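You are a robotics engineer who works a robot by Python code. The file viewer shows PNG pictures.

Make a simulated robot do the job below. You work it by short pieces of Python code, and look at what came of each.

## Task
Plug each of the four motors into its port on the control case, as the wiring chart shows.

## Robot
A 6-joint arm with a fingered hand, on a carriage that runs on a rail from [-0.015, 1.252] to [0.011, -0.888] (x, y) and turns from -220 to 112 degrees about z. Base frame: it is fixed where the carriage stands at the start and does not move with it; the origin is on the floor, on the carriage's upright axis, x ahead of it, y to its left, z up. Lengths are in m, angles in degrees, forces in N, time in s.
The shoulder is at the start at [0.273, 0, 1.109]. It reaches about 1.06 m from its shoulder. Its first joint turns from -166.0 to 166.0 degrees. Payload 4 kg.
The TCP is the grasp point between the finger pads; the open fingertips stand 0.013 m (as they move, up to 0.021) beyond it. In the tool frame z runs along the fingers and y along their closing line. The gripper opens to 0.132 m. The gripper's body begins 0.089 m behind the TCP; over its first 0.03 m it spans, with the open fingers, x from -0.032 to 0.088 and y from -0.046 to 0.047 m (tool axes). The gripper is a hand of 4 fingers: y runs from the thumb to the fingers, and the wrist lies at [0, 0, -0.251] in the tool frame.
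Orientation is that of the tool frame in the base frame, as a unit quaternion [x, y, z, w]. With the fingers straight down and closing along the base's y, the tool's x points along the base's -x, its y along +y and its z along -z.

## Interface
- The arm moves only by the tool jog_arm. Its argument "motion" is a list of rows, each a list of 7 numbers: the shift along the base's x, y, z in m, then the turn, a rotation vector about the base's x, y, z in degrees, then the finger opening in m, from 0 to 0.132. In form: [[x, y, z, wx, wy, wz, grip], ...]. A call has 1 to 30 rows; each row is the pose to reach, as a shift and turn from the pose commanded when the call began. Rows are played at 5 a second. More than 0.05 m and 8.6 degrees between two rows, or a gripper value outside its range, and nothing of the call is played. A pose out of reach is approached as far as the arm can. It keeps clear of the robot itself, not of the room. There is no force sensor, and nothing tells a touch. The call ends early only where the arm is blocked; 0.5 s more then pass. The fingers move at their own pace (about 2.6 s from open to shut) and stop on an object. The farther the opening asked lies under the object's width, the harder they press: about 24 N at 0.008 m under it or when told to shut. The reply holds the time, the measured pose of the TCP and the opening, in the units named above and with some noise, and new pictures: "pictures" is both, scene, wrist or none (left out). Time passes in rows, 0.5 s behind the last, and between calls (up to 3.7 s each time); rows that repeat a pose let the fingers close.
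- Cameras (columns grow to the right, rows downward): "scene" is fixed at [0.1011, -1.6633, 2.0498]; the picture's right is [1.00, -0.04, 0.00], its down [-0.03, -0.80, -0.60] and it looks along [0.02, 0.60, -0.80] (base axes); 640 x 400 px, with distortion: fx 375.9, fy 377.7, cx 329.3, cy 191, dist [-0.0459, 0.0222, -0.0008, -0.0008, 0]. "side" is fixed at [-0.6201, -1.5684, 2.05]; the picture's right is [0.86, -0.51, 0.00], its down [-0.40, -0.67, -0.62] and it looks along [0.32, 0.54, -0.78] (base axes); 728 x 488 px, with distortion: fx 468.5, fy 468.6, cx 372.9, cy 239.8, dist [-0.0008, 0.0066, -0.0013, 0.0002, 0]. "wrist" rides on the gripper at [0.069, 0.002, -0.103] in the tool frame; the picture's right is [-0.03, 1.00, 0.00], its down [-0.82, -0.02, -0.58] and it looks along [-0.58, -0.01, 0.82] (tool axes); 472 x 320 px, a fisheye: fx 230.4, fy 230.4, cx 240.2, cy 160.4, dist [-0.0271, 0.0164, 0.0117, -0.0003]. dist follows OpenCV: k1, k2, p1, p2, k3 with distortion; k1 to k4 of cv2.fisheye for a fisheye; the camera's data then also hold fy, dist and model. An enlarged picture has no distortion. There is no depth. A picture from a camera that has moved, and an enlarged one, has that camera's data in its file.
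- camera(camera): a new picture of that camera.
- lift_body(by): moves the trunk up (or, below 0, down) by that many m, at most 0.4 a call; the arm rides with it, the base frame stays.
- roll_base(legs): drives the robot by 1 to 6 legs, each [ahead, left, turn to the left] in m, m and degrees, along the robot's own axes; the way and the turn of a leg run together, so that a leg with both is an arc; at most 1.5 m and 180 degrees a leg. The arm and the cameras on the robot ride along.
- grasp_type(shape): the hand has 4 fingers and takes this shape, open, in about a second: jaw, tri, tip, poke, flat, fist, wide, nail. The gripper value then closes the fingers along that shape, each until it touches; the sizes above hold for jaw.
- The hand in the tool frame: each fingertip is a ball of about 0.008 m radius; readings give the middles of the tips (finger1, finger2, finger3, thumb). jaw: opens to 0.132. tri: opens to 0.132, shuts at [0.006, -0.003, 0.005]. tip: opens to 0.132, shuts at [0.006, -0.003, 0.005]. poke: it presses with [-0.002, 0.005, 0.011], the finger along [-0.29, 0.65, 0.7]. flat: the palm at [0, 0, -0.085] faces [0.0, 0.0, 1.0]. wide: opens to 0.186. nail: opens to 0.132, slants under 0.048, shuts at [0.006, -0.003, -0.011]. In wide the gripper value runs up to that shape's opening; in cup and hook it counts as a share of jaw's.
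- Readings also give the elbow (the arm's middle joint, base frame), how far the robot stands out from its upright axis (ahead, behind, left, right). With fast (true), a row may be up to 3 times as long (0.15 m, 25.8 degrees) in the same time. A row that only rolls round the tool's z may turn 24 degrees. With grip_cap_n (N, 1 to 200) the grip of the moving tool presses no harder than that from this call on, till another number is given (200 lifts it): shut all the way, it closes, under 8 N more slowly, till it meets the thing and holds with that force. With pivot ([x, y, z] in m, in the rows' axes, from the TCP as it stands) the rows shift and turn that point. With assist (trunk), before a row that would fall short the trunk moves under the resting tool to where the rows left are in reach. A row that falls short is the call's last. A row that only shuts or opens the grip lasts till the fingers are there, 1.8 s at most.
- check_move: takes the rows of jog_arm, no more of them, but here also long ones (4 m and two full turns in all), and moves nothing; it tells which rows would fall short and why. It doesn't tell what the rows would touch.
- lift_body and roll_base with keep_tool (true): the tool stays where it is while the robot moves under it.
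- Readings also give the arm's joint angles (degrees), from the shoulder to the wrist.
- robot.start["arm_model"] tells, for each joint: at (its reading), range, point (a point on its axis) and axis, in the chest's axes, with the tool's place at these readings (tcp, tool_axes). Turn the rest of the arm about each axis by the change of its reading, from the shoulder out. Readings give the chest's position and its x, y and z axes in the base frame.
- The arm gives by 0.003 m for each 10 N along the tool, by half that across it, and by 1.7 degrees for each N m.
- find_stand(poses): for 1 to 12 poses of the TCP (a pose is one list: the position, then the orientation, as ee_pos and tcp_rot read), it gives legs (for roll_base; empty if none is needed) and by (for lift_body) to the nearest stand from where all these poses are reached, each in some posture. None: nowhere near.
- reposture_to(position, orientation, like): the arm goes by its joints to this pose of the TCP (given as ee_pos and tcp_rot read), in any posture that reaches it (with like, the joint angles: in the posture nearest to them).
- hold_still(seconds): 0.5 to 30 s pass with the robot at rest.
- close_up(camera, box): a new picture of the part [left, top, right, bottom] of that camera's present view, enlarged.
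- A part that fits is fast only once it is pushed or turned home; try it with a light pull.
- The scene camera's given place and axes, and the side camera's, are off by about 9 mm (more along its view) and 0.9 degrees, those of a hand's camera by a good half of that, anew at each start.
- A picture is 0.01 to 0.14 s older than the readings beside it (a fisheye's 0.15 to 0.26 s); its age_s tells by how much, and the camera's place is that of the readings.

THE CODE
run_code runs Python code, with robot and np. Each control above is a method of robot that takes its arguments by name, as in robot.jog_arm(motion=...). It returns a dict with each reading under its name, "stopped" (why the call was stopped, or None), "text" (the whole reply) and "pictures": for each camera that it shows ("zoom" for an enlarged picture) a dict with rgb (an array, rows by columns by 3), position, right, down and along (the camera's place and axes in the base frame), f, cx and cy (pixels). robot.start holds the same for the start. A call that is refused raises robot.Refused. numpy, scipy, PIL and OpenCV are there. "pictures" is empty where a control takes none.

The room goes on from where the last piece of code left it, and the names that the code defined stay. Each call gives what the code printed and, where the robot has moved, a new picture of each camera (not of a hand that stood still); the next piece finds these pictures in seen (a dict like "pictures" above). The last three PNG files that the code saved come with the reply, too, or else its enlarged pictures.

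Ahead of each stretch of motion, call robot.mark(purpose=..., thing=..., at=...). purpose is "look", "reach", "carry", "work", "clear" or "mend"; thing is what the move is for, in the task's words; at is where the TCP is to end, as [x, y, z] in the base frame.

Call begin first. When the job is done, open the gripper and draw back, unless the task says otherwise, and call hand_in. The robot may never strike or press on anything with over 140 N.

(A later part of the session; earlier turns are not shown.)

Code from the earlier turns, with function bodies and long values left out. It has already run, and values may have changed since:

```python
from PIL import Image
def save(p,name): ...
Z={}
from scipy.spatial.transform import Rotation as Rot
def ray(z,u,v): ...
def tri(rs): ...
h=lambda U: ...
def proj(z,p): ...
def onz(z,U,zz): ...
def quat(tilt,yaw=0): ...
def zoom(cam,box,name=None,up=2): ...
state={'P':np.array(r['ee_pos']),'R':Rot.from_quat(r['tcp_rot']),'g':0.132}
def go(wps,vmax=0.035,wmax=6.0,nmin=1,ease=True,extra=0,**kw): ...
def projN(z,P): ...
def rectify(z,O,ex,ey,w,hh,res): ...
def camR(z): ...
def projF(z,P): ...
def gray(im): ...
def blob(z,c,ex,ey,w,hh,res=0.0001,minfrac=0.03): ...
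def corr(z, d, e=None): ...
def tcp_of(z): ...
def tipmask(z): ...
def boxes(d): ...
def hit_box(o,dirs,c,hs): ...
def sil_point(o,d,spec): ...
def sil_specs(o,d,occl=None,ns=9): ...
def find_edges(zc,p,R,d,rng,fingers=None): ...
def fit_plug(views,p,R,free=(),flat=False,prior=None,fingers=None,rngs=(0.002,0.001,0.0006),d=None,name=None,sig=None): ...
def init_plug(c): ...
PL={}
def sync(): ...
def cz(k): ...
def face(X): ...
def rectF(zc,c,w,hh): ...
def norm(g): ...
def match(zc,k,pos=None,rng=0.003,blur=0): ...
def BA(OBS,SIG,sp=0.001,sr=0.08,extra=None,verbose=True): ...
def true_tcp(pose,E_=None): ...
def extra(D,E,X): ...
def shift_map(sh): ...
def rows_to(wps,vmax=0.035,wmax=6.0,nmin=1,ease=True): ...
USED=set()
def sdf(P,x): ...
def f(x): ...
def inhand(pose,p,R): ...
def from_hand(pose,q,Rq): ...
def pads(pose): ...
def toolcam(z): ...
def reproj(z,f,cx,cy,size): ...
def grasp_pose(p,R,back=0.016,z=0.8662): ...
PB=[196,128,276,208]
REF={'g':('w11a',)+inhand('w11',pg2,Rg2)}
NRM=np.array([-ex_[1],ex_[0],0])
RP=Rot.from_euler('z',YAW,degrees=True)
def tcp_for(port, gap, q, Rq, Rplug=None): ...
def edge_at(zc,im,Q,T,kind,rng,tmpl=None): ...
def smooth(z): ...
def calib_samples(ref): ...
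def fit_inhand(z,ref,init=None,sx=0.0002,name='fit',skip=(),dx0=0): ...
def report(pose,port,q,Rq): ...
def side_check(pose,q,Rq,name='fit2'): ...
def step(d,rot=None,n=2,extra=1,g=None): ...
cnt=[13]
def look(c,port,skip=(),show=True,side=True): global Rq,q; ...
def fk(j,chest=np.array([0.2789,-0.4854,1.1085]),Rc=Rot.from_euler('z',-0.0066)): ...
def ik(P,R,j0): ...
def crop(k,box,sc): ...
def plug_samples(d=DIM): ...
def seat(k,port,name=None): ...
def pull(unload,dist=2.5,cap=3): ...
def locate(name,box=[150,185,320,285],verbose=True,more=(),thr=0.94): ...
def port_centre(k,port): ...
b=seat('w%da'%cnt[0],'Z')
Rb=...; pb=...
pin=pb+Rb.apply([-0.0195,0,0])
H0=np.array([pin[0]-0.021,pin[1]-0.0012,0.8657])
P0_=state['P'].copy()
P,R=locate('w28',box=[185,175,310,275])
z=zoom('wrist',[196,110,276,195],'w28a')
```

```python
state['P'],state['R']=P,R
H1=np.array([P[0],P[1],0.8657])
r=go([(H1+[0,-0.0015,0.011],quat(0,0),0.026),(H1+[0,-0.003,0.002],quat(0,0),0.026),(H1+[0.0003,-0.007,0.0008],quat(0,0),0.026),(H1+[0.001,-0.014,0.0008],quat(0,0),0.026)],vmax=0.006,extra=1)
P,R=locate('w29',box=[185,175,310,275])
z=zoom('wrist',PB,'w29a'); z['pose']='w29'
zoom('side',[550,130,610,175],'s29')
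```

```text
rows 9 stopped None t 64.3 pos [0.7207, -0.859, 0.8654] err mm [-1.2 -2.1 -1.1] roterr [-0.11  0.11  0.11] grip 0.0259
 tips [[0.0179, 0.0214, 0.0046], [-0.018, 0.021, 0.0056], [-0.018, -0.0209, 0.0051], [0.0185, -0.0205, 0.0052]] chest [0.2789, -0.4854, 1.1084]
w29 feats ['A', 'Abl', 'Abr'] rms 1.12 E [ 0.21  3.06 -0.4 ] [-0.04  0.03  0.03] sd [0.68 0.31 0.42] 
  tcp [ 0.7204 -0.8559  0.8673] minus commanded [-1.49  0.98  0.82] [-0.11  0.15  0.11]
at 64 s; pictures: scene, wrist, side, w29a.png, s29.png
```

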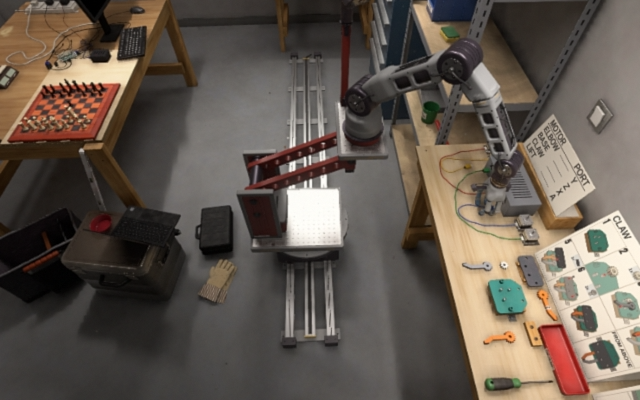

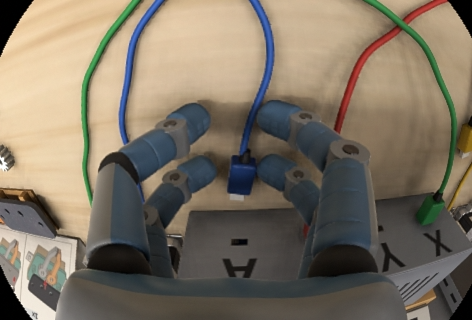

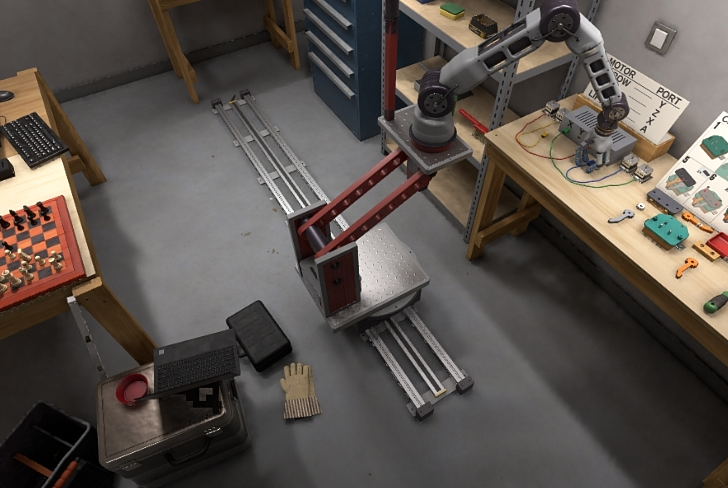

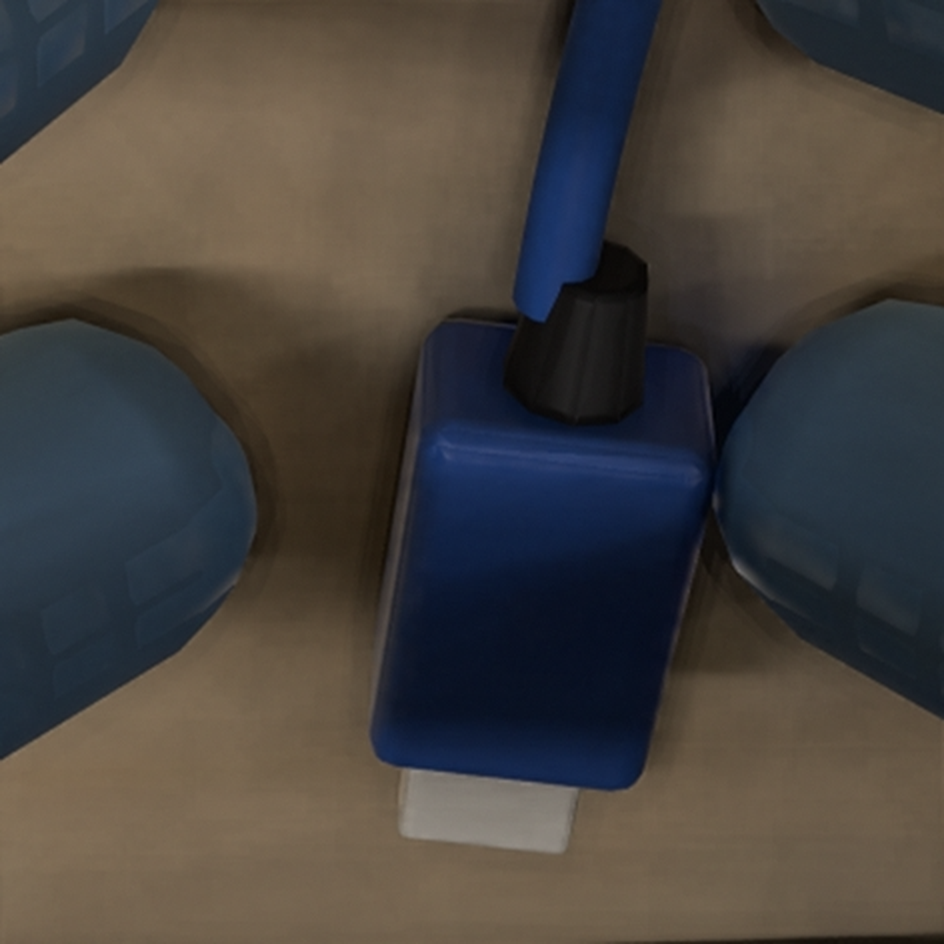

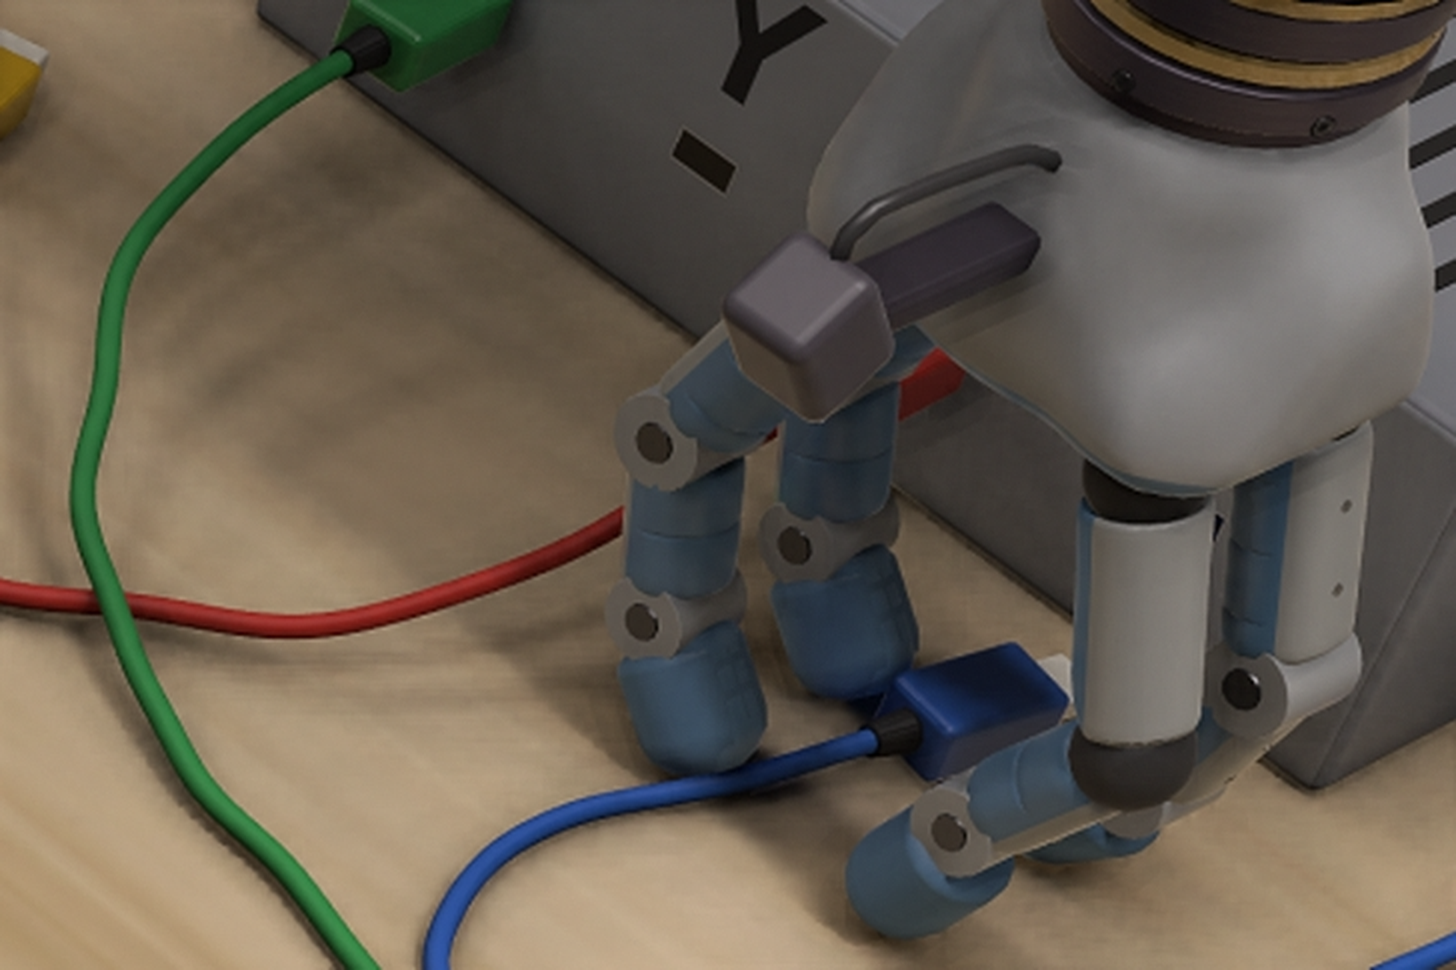

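```python
hz=lambda p,R:np.array([(p[2]-0.85435)/0.00002])
pb2,Rb2,_=fit_plug([cz('w29a')],pb+[0,-0.008,0],Rb,flat=True,rngs=(0.003,0.0015,0.0005),prior=hz)
zoom('scene',[468,190,508,220],'c29')
pb3,Rb3,_=fit_plug([cz('s29')],pb2+[0,-0.002,0],Rb2,flat=True,rngs=(0.002,0.0015,0.001),prior=hz,fingers=pads('w29')+[0,-0.002,0],name='fit')
print(state['P'])
```

```text
fit p [ 0.7616 -0.8548  0.8544] rpy [ -0.03  -0.05 -10.54] n [58] rms 2.69 sd mm [0.03 0.04 0.02] deg [0.12 0.11 0.16] {}
fit p [ 0.7623 -0.8573  0.8543] rpy [ -0.    -0.   -10.13] n [44] rms 1.5 sd mm [0.08 0.08 0.02] deg [0.11 0.11 0.37] {}
[ 0.72192887 -0.85688236  0.8665    ]
at 64 s; pictures: c29.png, fit.png
```

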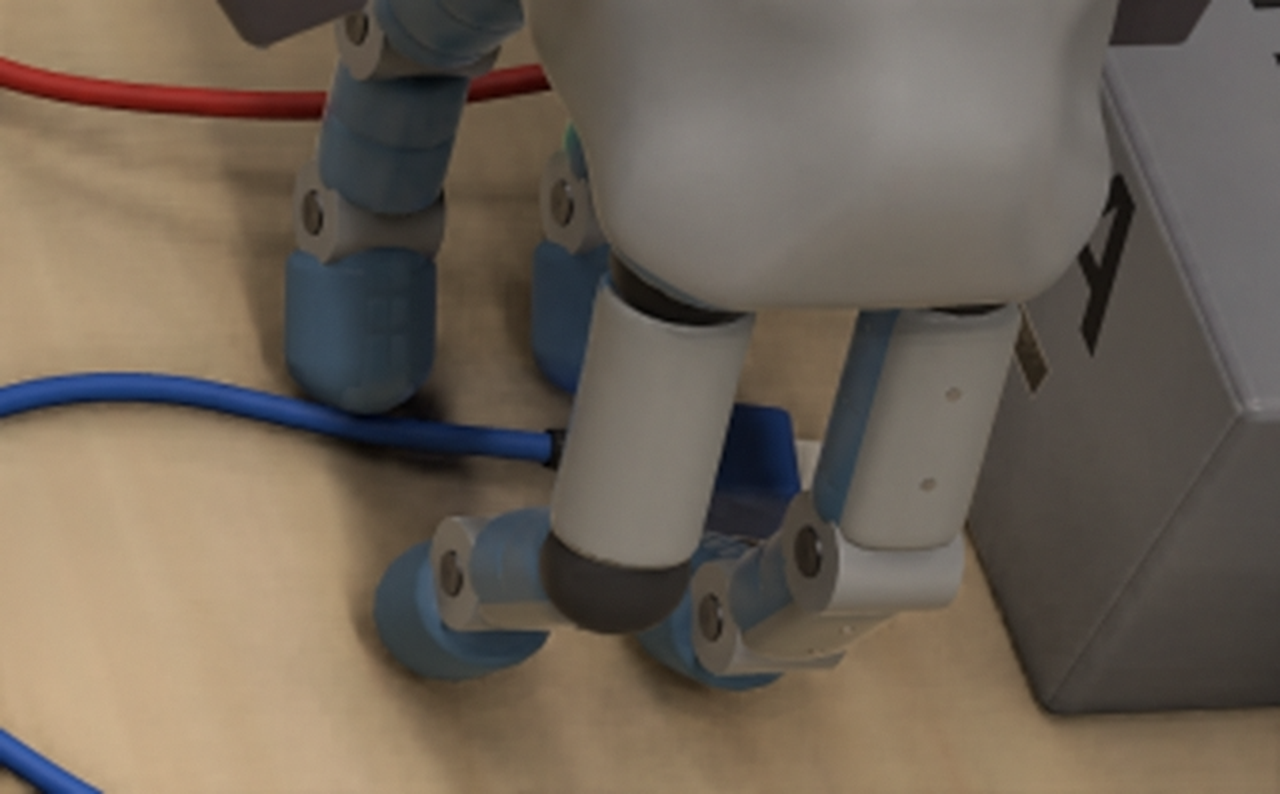

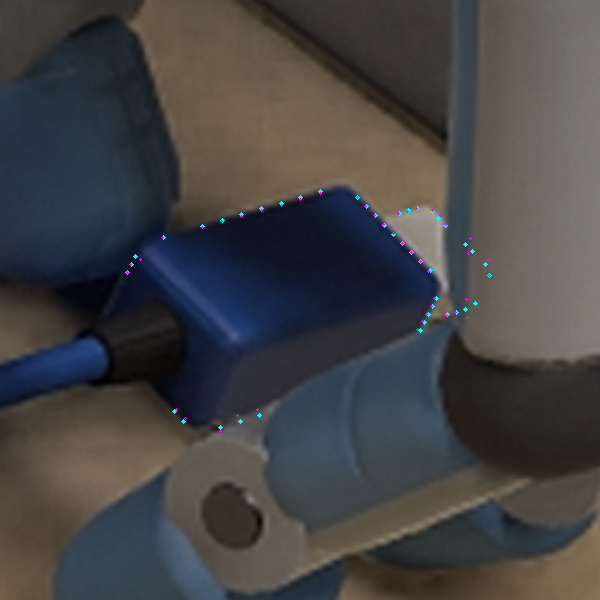

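```python
G,RG=grasp_pose(pb3,Rb3,z=0.8657); print(G)
r=go([(G+[0.0005,-0.0004,0.0003],RG,0.0225)],wmax=3.5,nmin=4,extra=2)
P,R=locate('w30',box=[185,175,310,275])
z=zoom('wrist',PB,'w30a'); z['pose']='w30'
pb2,Rb2,_=fit_plug([cz('w30a')],pb3,Rb3,flat=True,rngs=(0.003,0.0015,0.0005),prior=hz)
print(inhand('w30',pb2,Rb2)[0],(R*quat(0).inv()).as_euler('xyz',degrees=True))
zoom('side',[525,120,615,185],'s30')
```

```text
[ 0.72577002 -0.85116314  0.8657    ]
rows 7 stopped None t 65.7 pos [0.7244, -0.8541, 0.8654] err mm [-1.9 -2.5 -0.6] roterr [-0.1   0.12 -0.08] grip 0.0234
 tips [[0.0184, 0.0192, 0.0052], [-0.0181, 0.019, 0.0047], [-0.0188, -0.0194, 0.0047], [0.0191, -0.0188, 0.0047]] chest [0.2789, -0.4854, 1.1085]
w30 feats ['Abl', 'Abr'] rms 0.45 E [ 1.3   1.83 -0.35] [0.   0.   0.03] sd [0.75 0.3  0.47] 
  tcp [ 0.7258 -0.8517  0.8653] minus commanded [-0.45 -0.16 -0.65] [-0.16  0.13 -0.13]
fit p [ 0.7623 -0.8577  0.8544] rpy [ -0.69  -0.11 -12.38] n [62] rms 2.5 sd mm [0.03 0.03 0.02] deg [0.31 0.11 0.1 ] {}
[-0.03698792  0.00067805  0.01092864] [ -0.18258488   0.09421233 -10.26023058]
at 66 s; pictures: scene, wrist, side, w30a.png, s30.png
```

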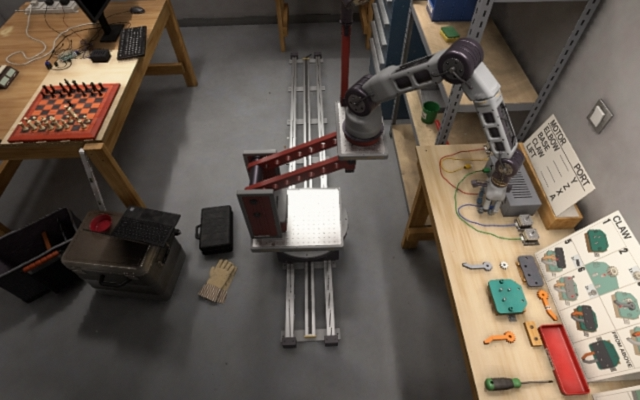

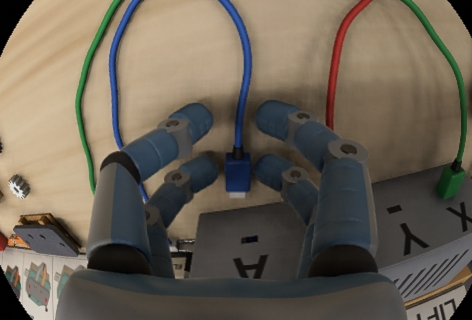

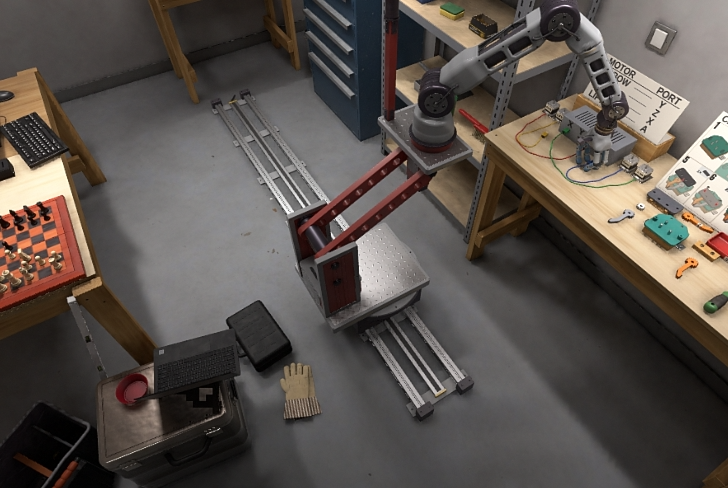

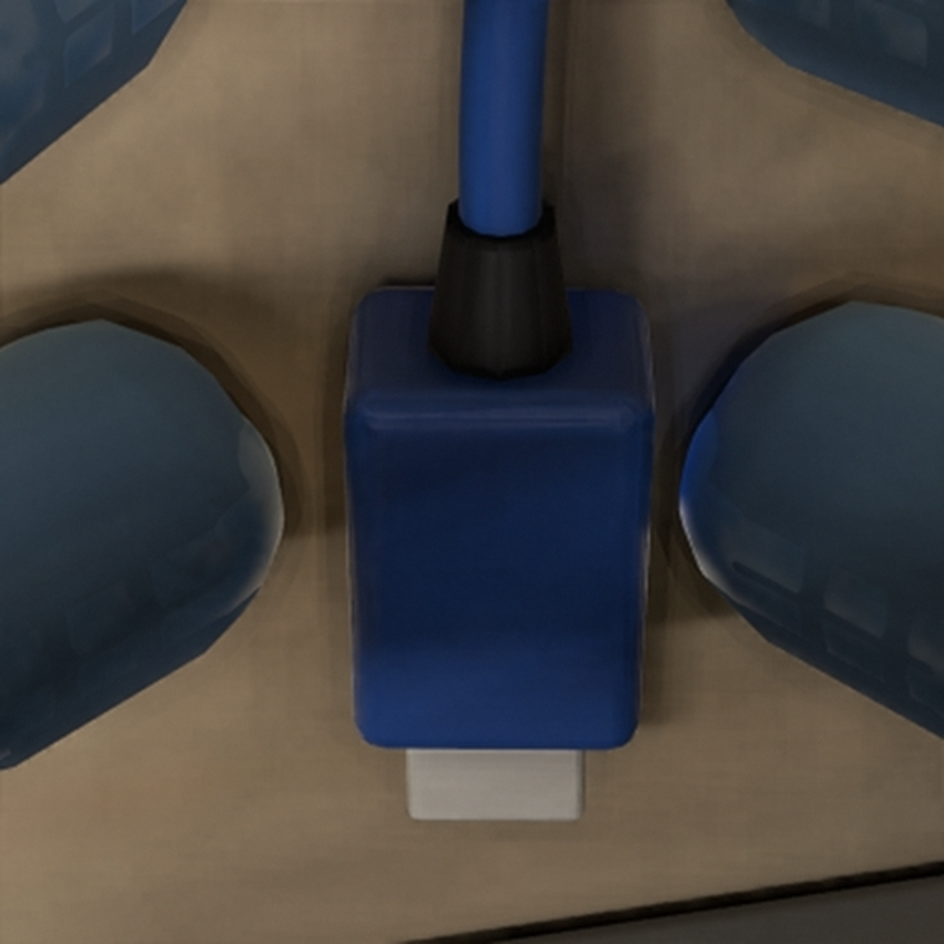

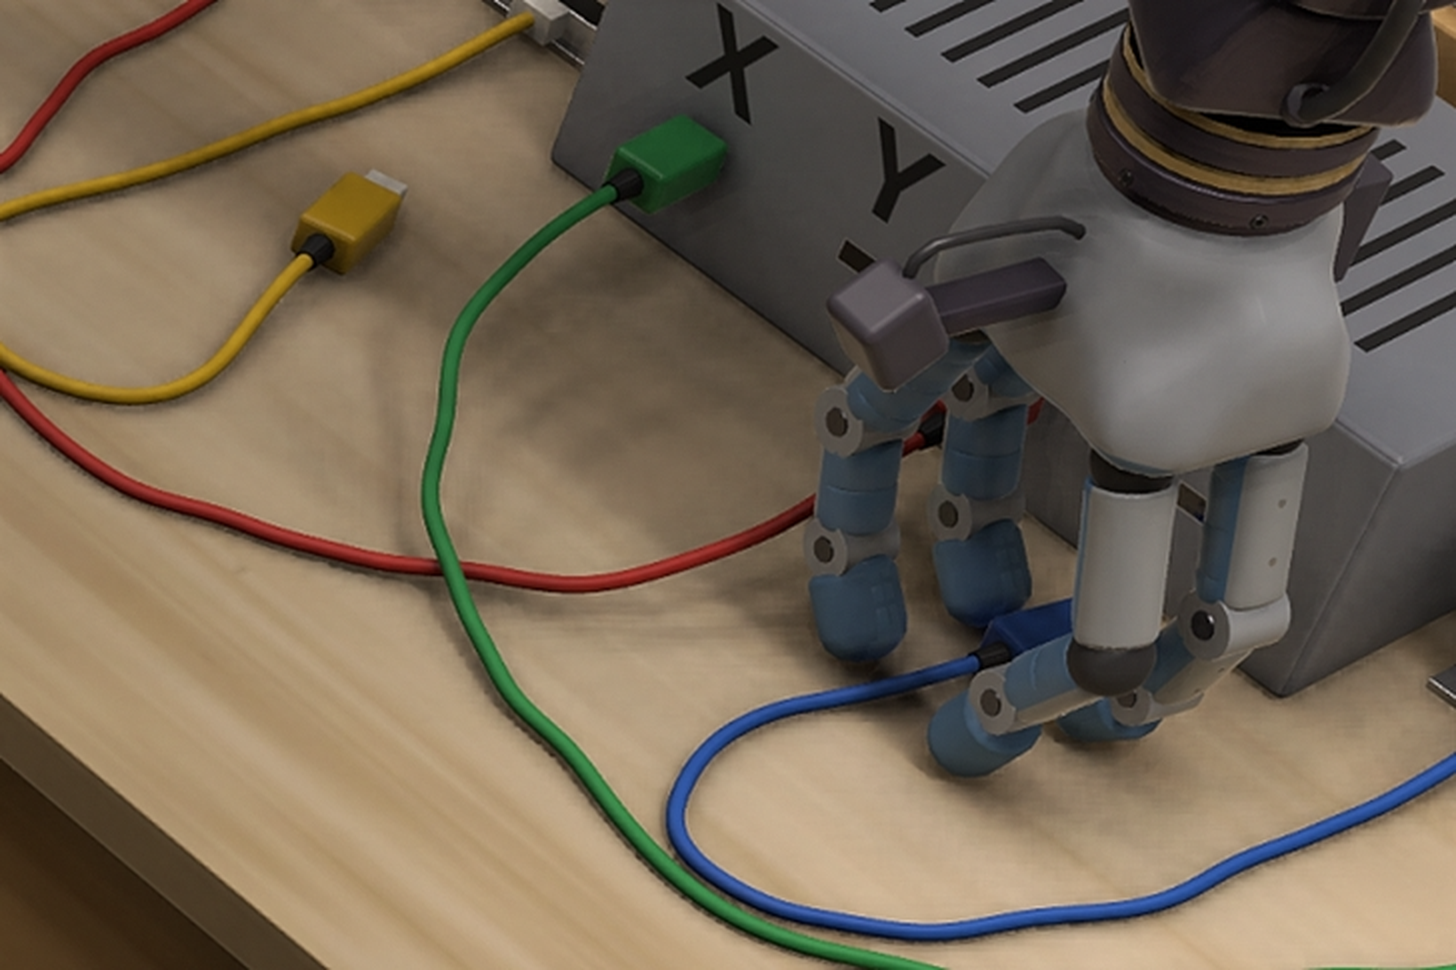

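```python
def make_ref(k,q0,Rq0):
    Rg=quat(0)
    qq,RR,_=fit_plug([toolcam(Z[k])],q0,Rq0,rngs=(0.0015,0.0005),prior=lambda p,R:np.r_[(p[2]-0.01155)/0.00002,((true_tcp(Z[k]['pose'])[1]*R).apply([0,0,1])[:2])/0.001])
    return (k,qq,RR)
REF['b']=make_ref('w30a',*inhand('w30',pb2,Rb2))
state['P'],state['R']=np.array([P[0],P[1],0.8657]),R
r=go([(state['P']+[0.0001,0.0012,0.0002],quat(0,-12),0.008)],nmin=2,extra=2)
q=np.array([-0.0376,0.0004,0.0116]); Rq=quat(0).inv()*Rot.from_euler('xyz',[0,-2.5,0],degrees=True)
S,RS=tcp_for('Y',0.005,q,Rq); print(S)
robot.mark(purpose='carry',thing='plug of the ELBOW motor to port Y',at=S.tolist())
r=go([(state['P']+[-0.003,-0.001,0.02],quat(0,-11),0.008),(np.array([0.714,-0.845,0.913]),quat(-0.5,-8),0.008),(np.array([0.710,-0.80,0.923]),quat(-1.5,-3),0.008),(np.array([0.712,-0.755,0.914]),RS,0.008),(S+[-0.016,0,0.003],RS,0.008),(S+[-0.006,0,0],RS,0.008),(S,RS,0.008)],vmax=0.014,extra=3)
cnt[0]=30
look('b','Y')
zoom('scene',[425,140,525,235],'c31')
```

```text
fit p [-0.0376  0.0007  0.0115] rpy [-1.7986e+02  1.1000e-01 -1.7793e+02] n [58] rms 2.65 sd mm [0.03 0.03 0.02] deg [0.09 0.06 0.11] {}
rows 4 stopped None t 67.0 pos [0.7258, -0.8522, 0.8652] err mm [-0.1 -1.7 -0.7] roterr [ 0.22 -0.14 -0.06] grip 0.0121
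 tips [[0.0181, 0.0056, 0.0017], [-0.0181, 0.0137, 0.004], [-0.0182, -0.0139, 0.0045], [0.0188, -0.0076, 0.0023]] chest [0.2789, -0.4854, 1.1084]
[ 0.73646173 -0.74571508  0.89505943]
rows 23 stopped None t 72.2 pos [0.7347, -0.747, 0.8978] err mm [-1.8 -1.3  2.7] roterr [ 0.25 -0.21  0.33] grip 0.0088
 tips [[0.0183, 0.0116, 0.0055], [-0.0186, 0.0145, 0.006], [-0.0186, -0.0135, 0.005], [0.0198, -0.0116, 0.0052]] chest [0.2789, -0.4854, 1.1085]
w31 feats ['Ytl', 'Ytr', 'Ybl', 'Ybr'] rms 0.51 E [ 1.93  0.88 -0.36] [ 0.01 -0.03 -0.01] sd [0.52 0.26 0.41] 
  tcp [ 0.7363 -0.7457  0.8965] minus commanded [-0.12  0.06  1.48] [ 0.26 -0.19  0.08]
inhand q [-37.66   0.48  11.78] rpy [-0.65 -4.61  0.99] pinch shift [ 0.07 -1.06  1.55] sd [0.11 0.03 0.12] [0.41 0.12 0.08] {'tipf': (9, 0.19), 'tips': (10, 1.2), 'front': (9, 0.3), 'rearb': (6, 0.28), 'necks': (11, 0.13), 'neckb': (8, 0.31)}
tip vs port (ahead,left,up) mm [-5.03  0.42  1.78] plug rpy vs port [-0.35 -2.31  1.06]
side camera: shift along the hand camera ray, mm [(0, 0.02), (0, -0.33), (0, -0.23), (0, -0.35), (0, -0.23), (1, -0.53), (1, -0.41), (1, 0.06), (1, -0.1)]
at 72 s; pictures: scene, wrist, side, w31a.png, c31.png
```

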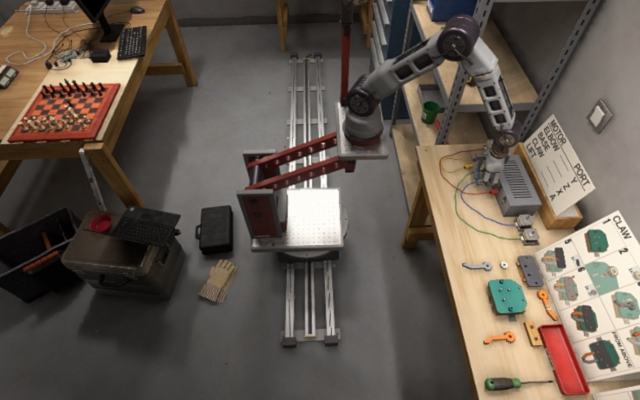

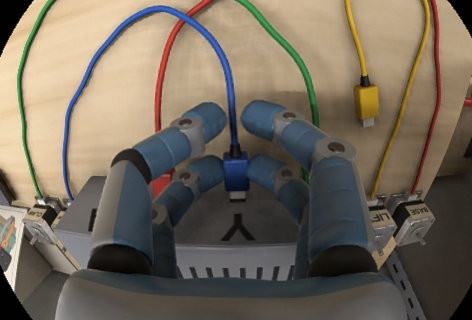

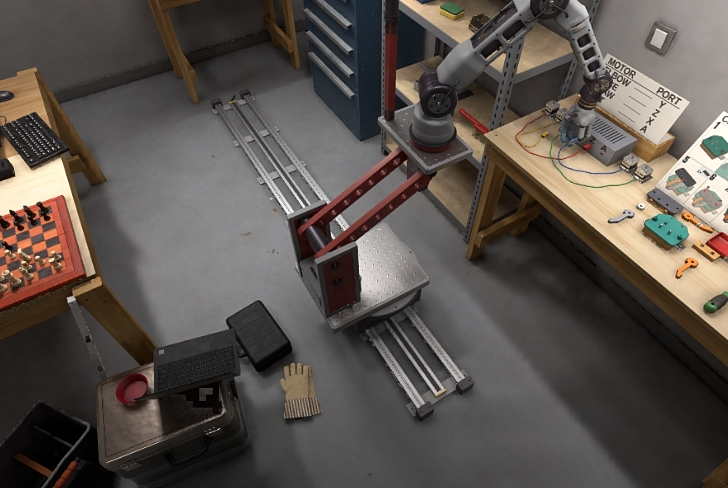

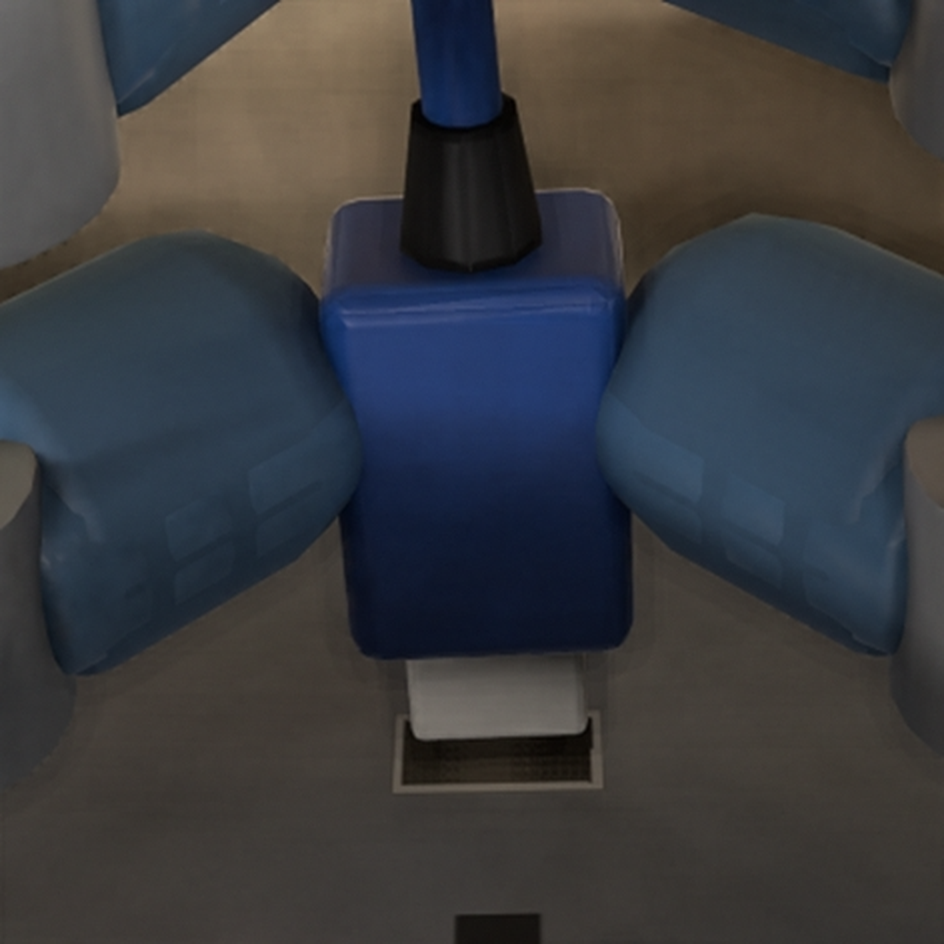

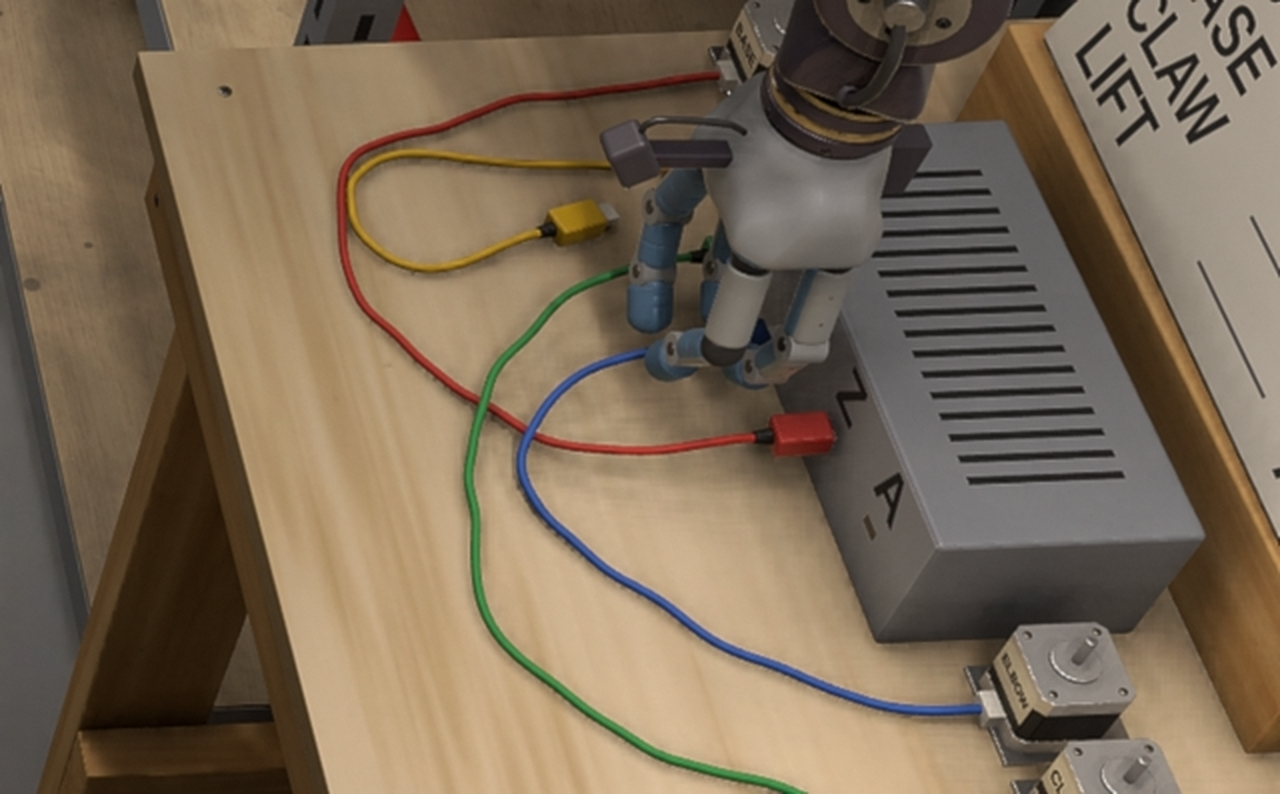

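```python
port_centre('w31a','Y')
state['P'],state['R']=true_tcp('w31')
T,RT=tcp_for('Y',0.0015,q,Rq,RP*Rot.from_euler('xyz',[-0.35,-1.0,0.3],degrees=True)); T+=[0,0,-0.0003]
robot.mark(purpose='work',thing='plug of the ELBOW motor into port Y',at=(T+NRM*0.0105).tolist())
r=go([(T,RT,0.008)],nmin=3,extra=3)
look('b','Y')
```

```text
rim left/right/top -6.69 6.26 3.22 centre left 0.21
rows 6 stopped None t 74.0 pos [0.7395, -0.7491, 0.894] err mm [-0.7 -3.7 -1.5] roterr [ 0.12 -0.18  0.43] grip 0.0083
 tips [[0.0183, 0.0116, 0.0055], [-0.0186, 0.0145, 0.006], [-0.0186, -0.0135, 0.005], [0.0198, -0.0116, 0.0052]] chest [0.2789, -0.4854, 1.1085]
w32 feats ['Ytl', 'Ytr', 'Ybl', 'Ybr'] rms 0.54 E [ 1.15  0.72 -0.57] [ 0.01 -0.01 -0.  ] sd [0.5  0.25 0.4 ] 
  tcp [ 0.7409 -0.746   0.8946] minus commanded [ 0.75 -0.61 -0.86] [ 0.1  -0.15  0.29]
inhand q [-37.65   0.59  11.84] rpy [ 0.13 -4.6   1.05] pinch shift [ 0.08 -1.    1.6 ] sd [0.12 0.03 0.13] [0.39 0.12 0.08] {'tipf': (9, 0.13), 'tips': (8, 1.01), 'front': (9, 0.53), 'rearb': (6, 0.29), 'necks': (11, 0.12), 'neckb': (8, 0.38)}
tip vs port (ahead,left,up) mm [-0.74 -0.23 -1.09] plug rpy vs port [ 0.53 -1.14  0.64]
side camera: shift along the hand camera ray, mm [(0, -0.21), (0, -0.23), (0, -0.3), (0, -0.27), (0, -0.3), (1, -0.36), (1, -0.21), (1, 0.12), (1, -0.02)]
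at 74 s; pictures: scene, wrist, side, w32a.png
```

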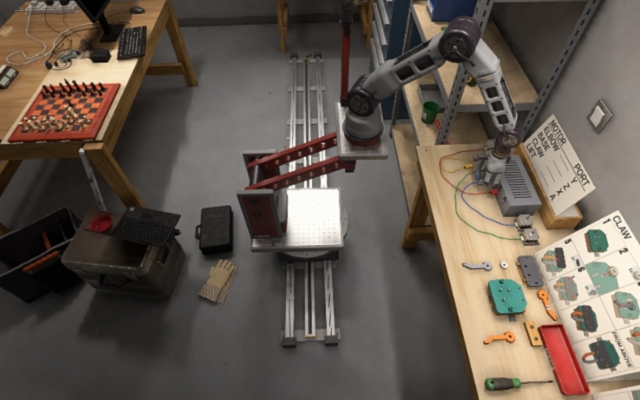

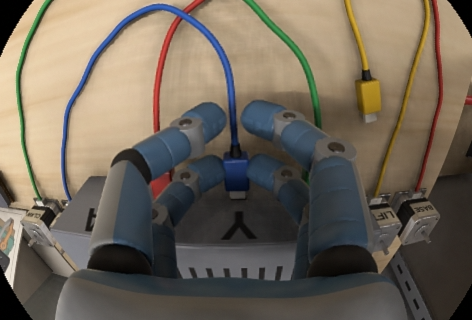

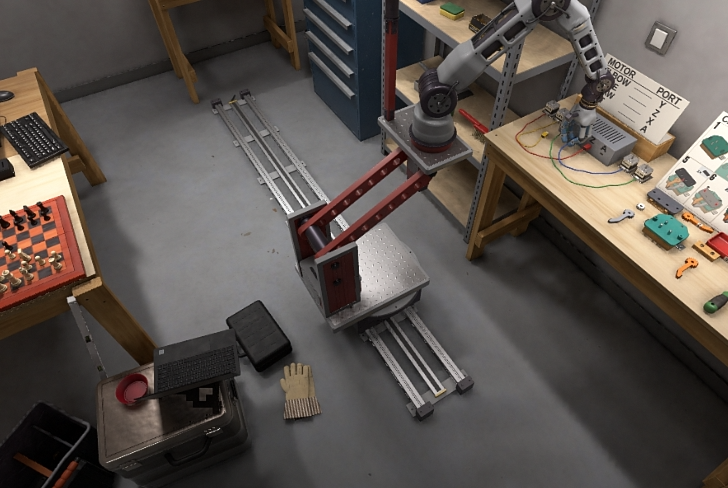

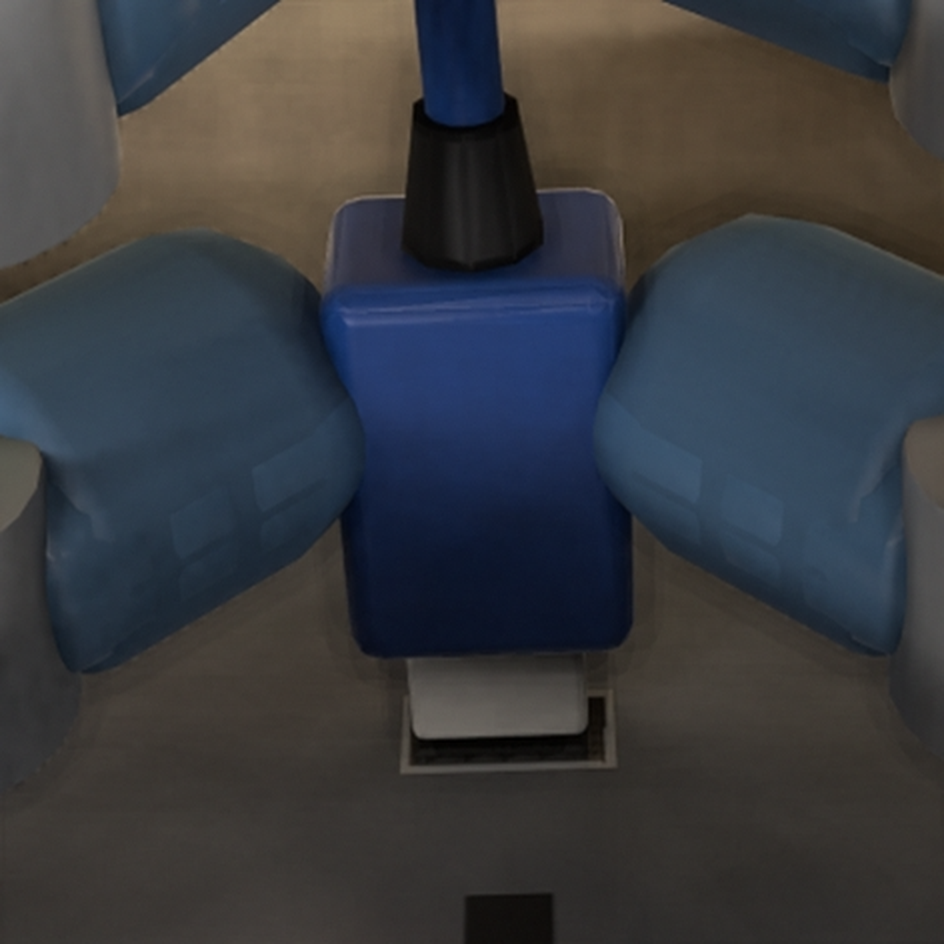

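```python
P0_=state['P'].copy()
r=go([(P0_+RP.apply([0.0,0.0005,0.0006]),state['R'],0.008),(P0_+RP.apply([0.0032,0.0005,0.0006]),state['R'],0.008)],nmin=5,extra=2)
look('b','Y',skip=('tipf',))
```

```text
rows 7 stopped None t 75.9 pos [0.7428, -0.746, 0.8934] err mm [-0.6 -1.1 -2.7] roterr [0.12 0.05 0.43] grip 0.0084
 tips [[0.0183, 0.0116, 0.0055], [-0.0186, 0.0145, 0.006], [-0.018, -0.0122, 0.0061], [0.0198, -0.0116, 0.0052]] chest [0.2788, -0.4854, 1.1085]
w33 feats ['Ytl', 'Ytr', 'Ybl', 'Ybr'] rms 0.56 E [ 2.    0.85 -0.39] [ 0.02 -0.03  0.02] sd [0.5  0.25 0.4 ] 
  tcp [ 0.7434 -0.7449  0.8947] minus commanded [ 0.04 -0.02 -1.38] [ 0.13 -0.07  0.24]
inhand q [-37.31   0.57  11.2 ] rpy [-0.91 -5.57  0.95] pinch shift [ 0.46 -0.95  1.24] sd [0.15 0.03 0.15] [0.63 0.21 0.12] {'tips': (10, 0.98), 'front': (9, 0.34), 'rearb': (6, 0.66), 'necks': (11, 0.08), 'neckb': (8, 0.24)}
tip vs port (ahead,left,up) mm [ 1.43  0.79 -0.26] plug rpy vs port [-0.49 -2.03  0.5 ]
side camera: shift along the hand camera ray, mm [(0, -1.82), (0, 0.4), (0, 0.38), (0, 0.52), (0, 0.38), (1, -0.37), (1, 0.03), (1, 0.19), (1, 0.02)]
at 76 s; pictures: scene, wrist, side, w33a.png
```

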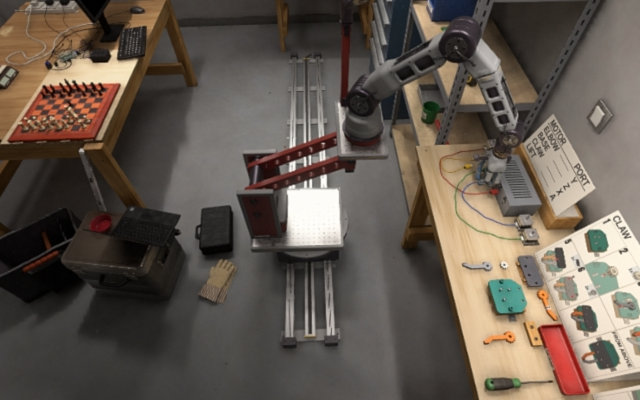

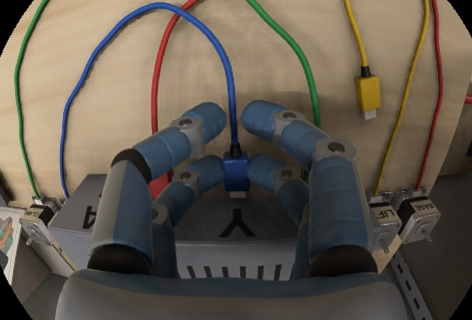

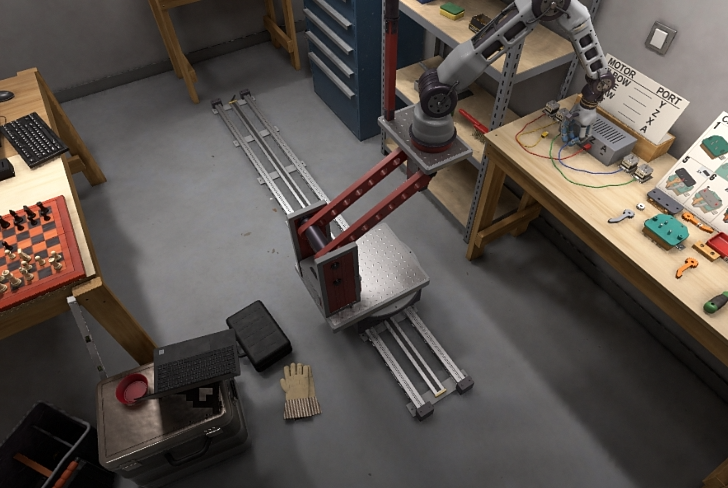

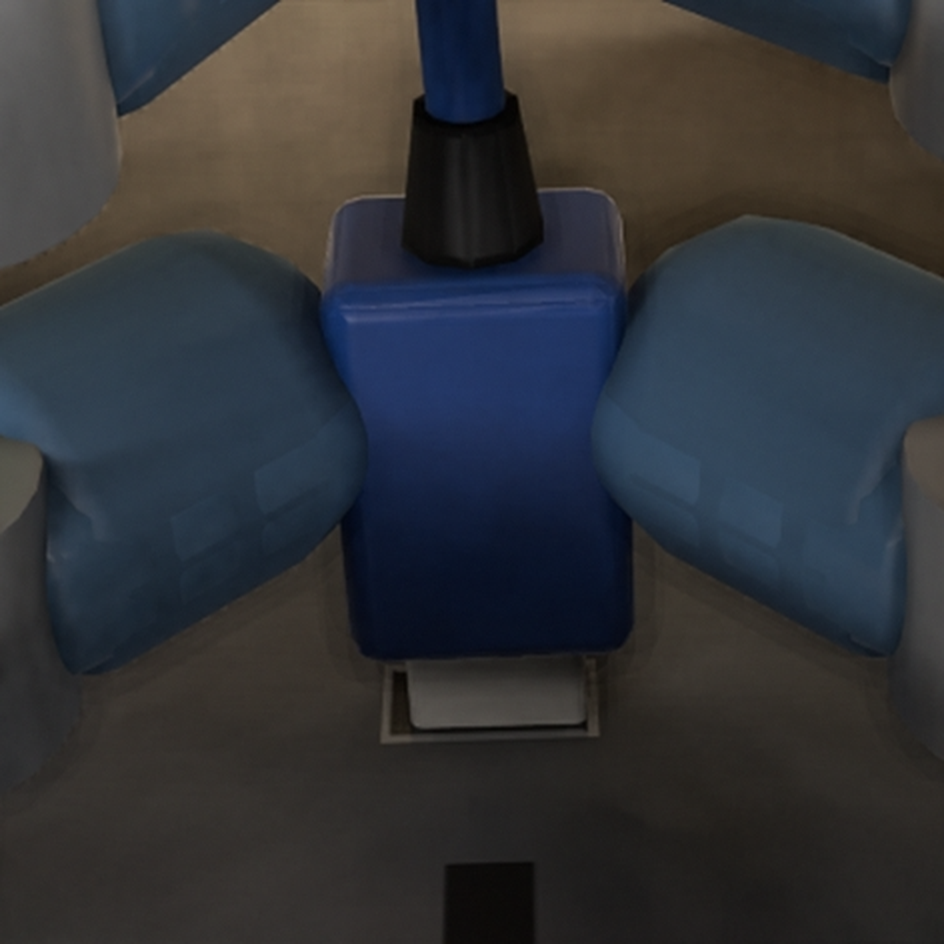

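```python
USED.add('Y')
r=step([11.0,-0.4,0.8],n=6,extra=1)
look('b','Y',skip=('tipf','tips','front'),side=False)
b=seat('w%da'%cnt[0],'Y'); Image.fromarray(b).resize((640,720),Image.BICUBIC).save('cmp.png')
```

```text
rows 7 stopped None t 77.8 pos [0.7494, -0.7469, 0.8947] err mm [-5.  -1.8 -2.2] roterr [0.23 0.28 0.2 ] grip 0.0083
 tips [[0.0183, 0.0116, 0.0055], [-0.0174, 0.0122, 0.0059], [-0.0175, -0.0135, 0.0052], [0.0198, -0.0116, 0.0052]] chest [0.2787, -0.4854, 1.1085]
w34 feats ['Ytl', 'Ytr'] rms 0.63 E [0.69 1.37 1.66] [ 0.02 -0.01 -0.  ] sd [0.63 0.24 0.62] 
  tcp [ 0.7508 -0.7451  0.8961] minus commanded [-3.58 -0.01 -0.76] [0.16 0.15 0.21]
inhand q [-36.69   0.4   11.85] rpy [-0.31 -2.75  0.76] pinch shift [ 0.98 -1.09  1.08] sd [0.27 0.2  0.46] [0.89 0.28 0.42] {'rearb': (6, 0.14), 'necks': (11, 0.17), 'neckb': (8, 0.32)}
tip vs port (ahead,left,up) mm [ 8.11  0.25 -0.08] plug rpy vs port [0.14 1.   0.3 ]
w34a body edge seen at 4.12 mm, letter foot at 14.12 mm, between 10.00
at 78 s; pictures: scene, wrist, side, w34a.png, cmp.png
```

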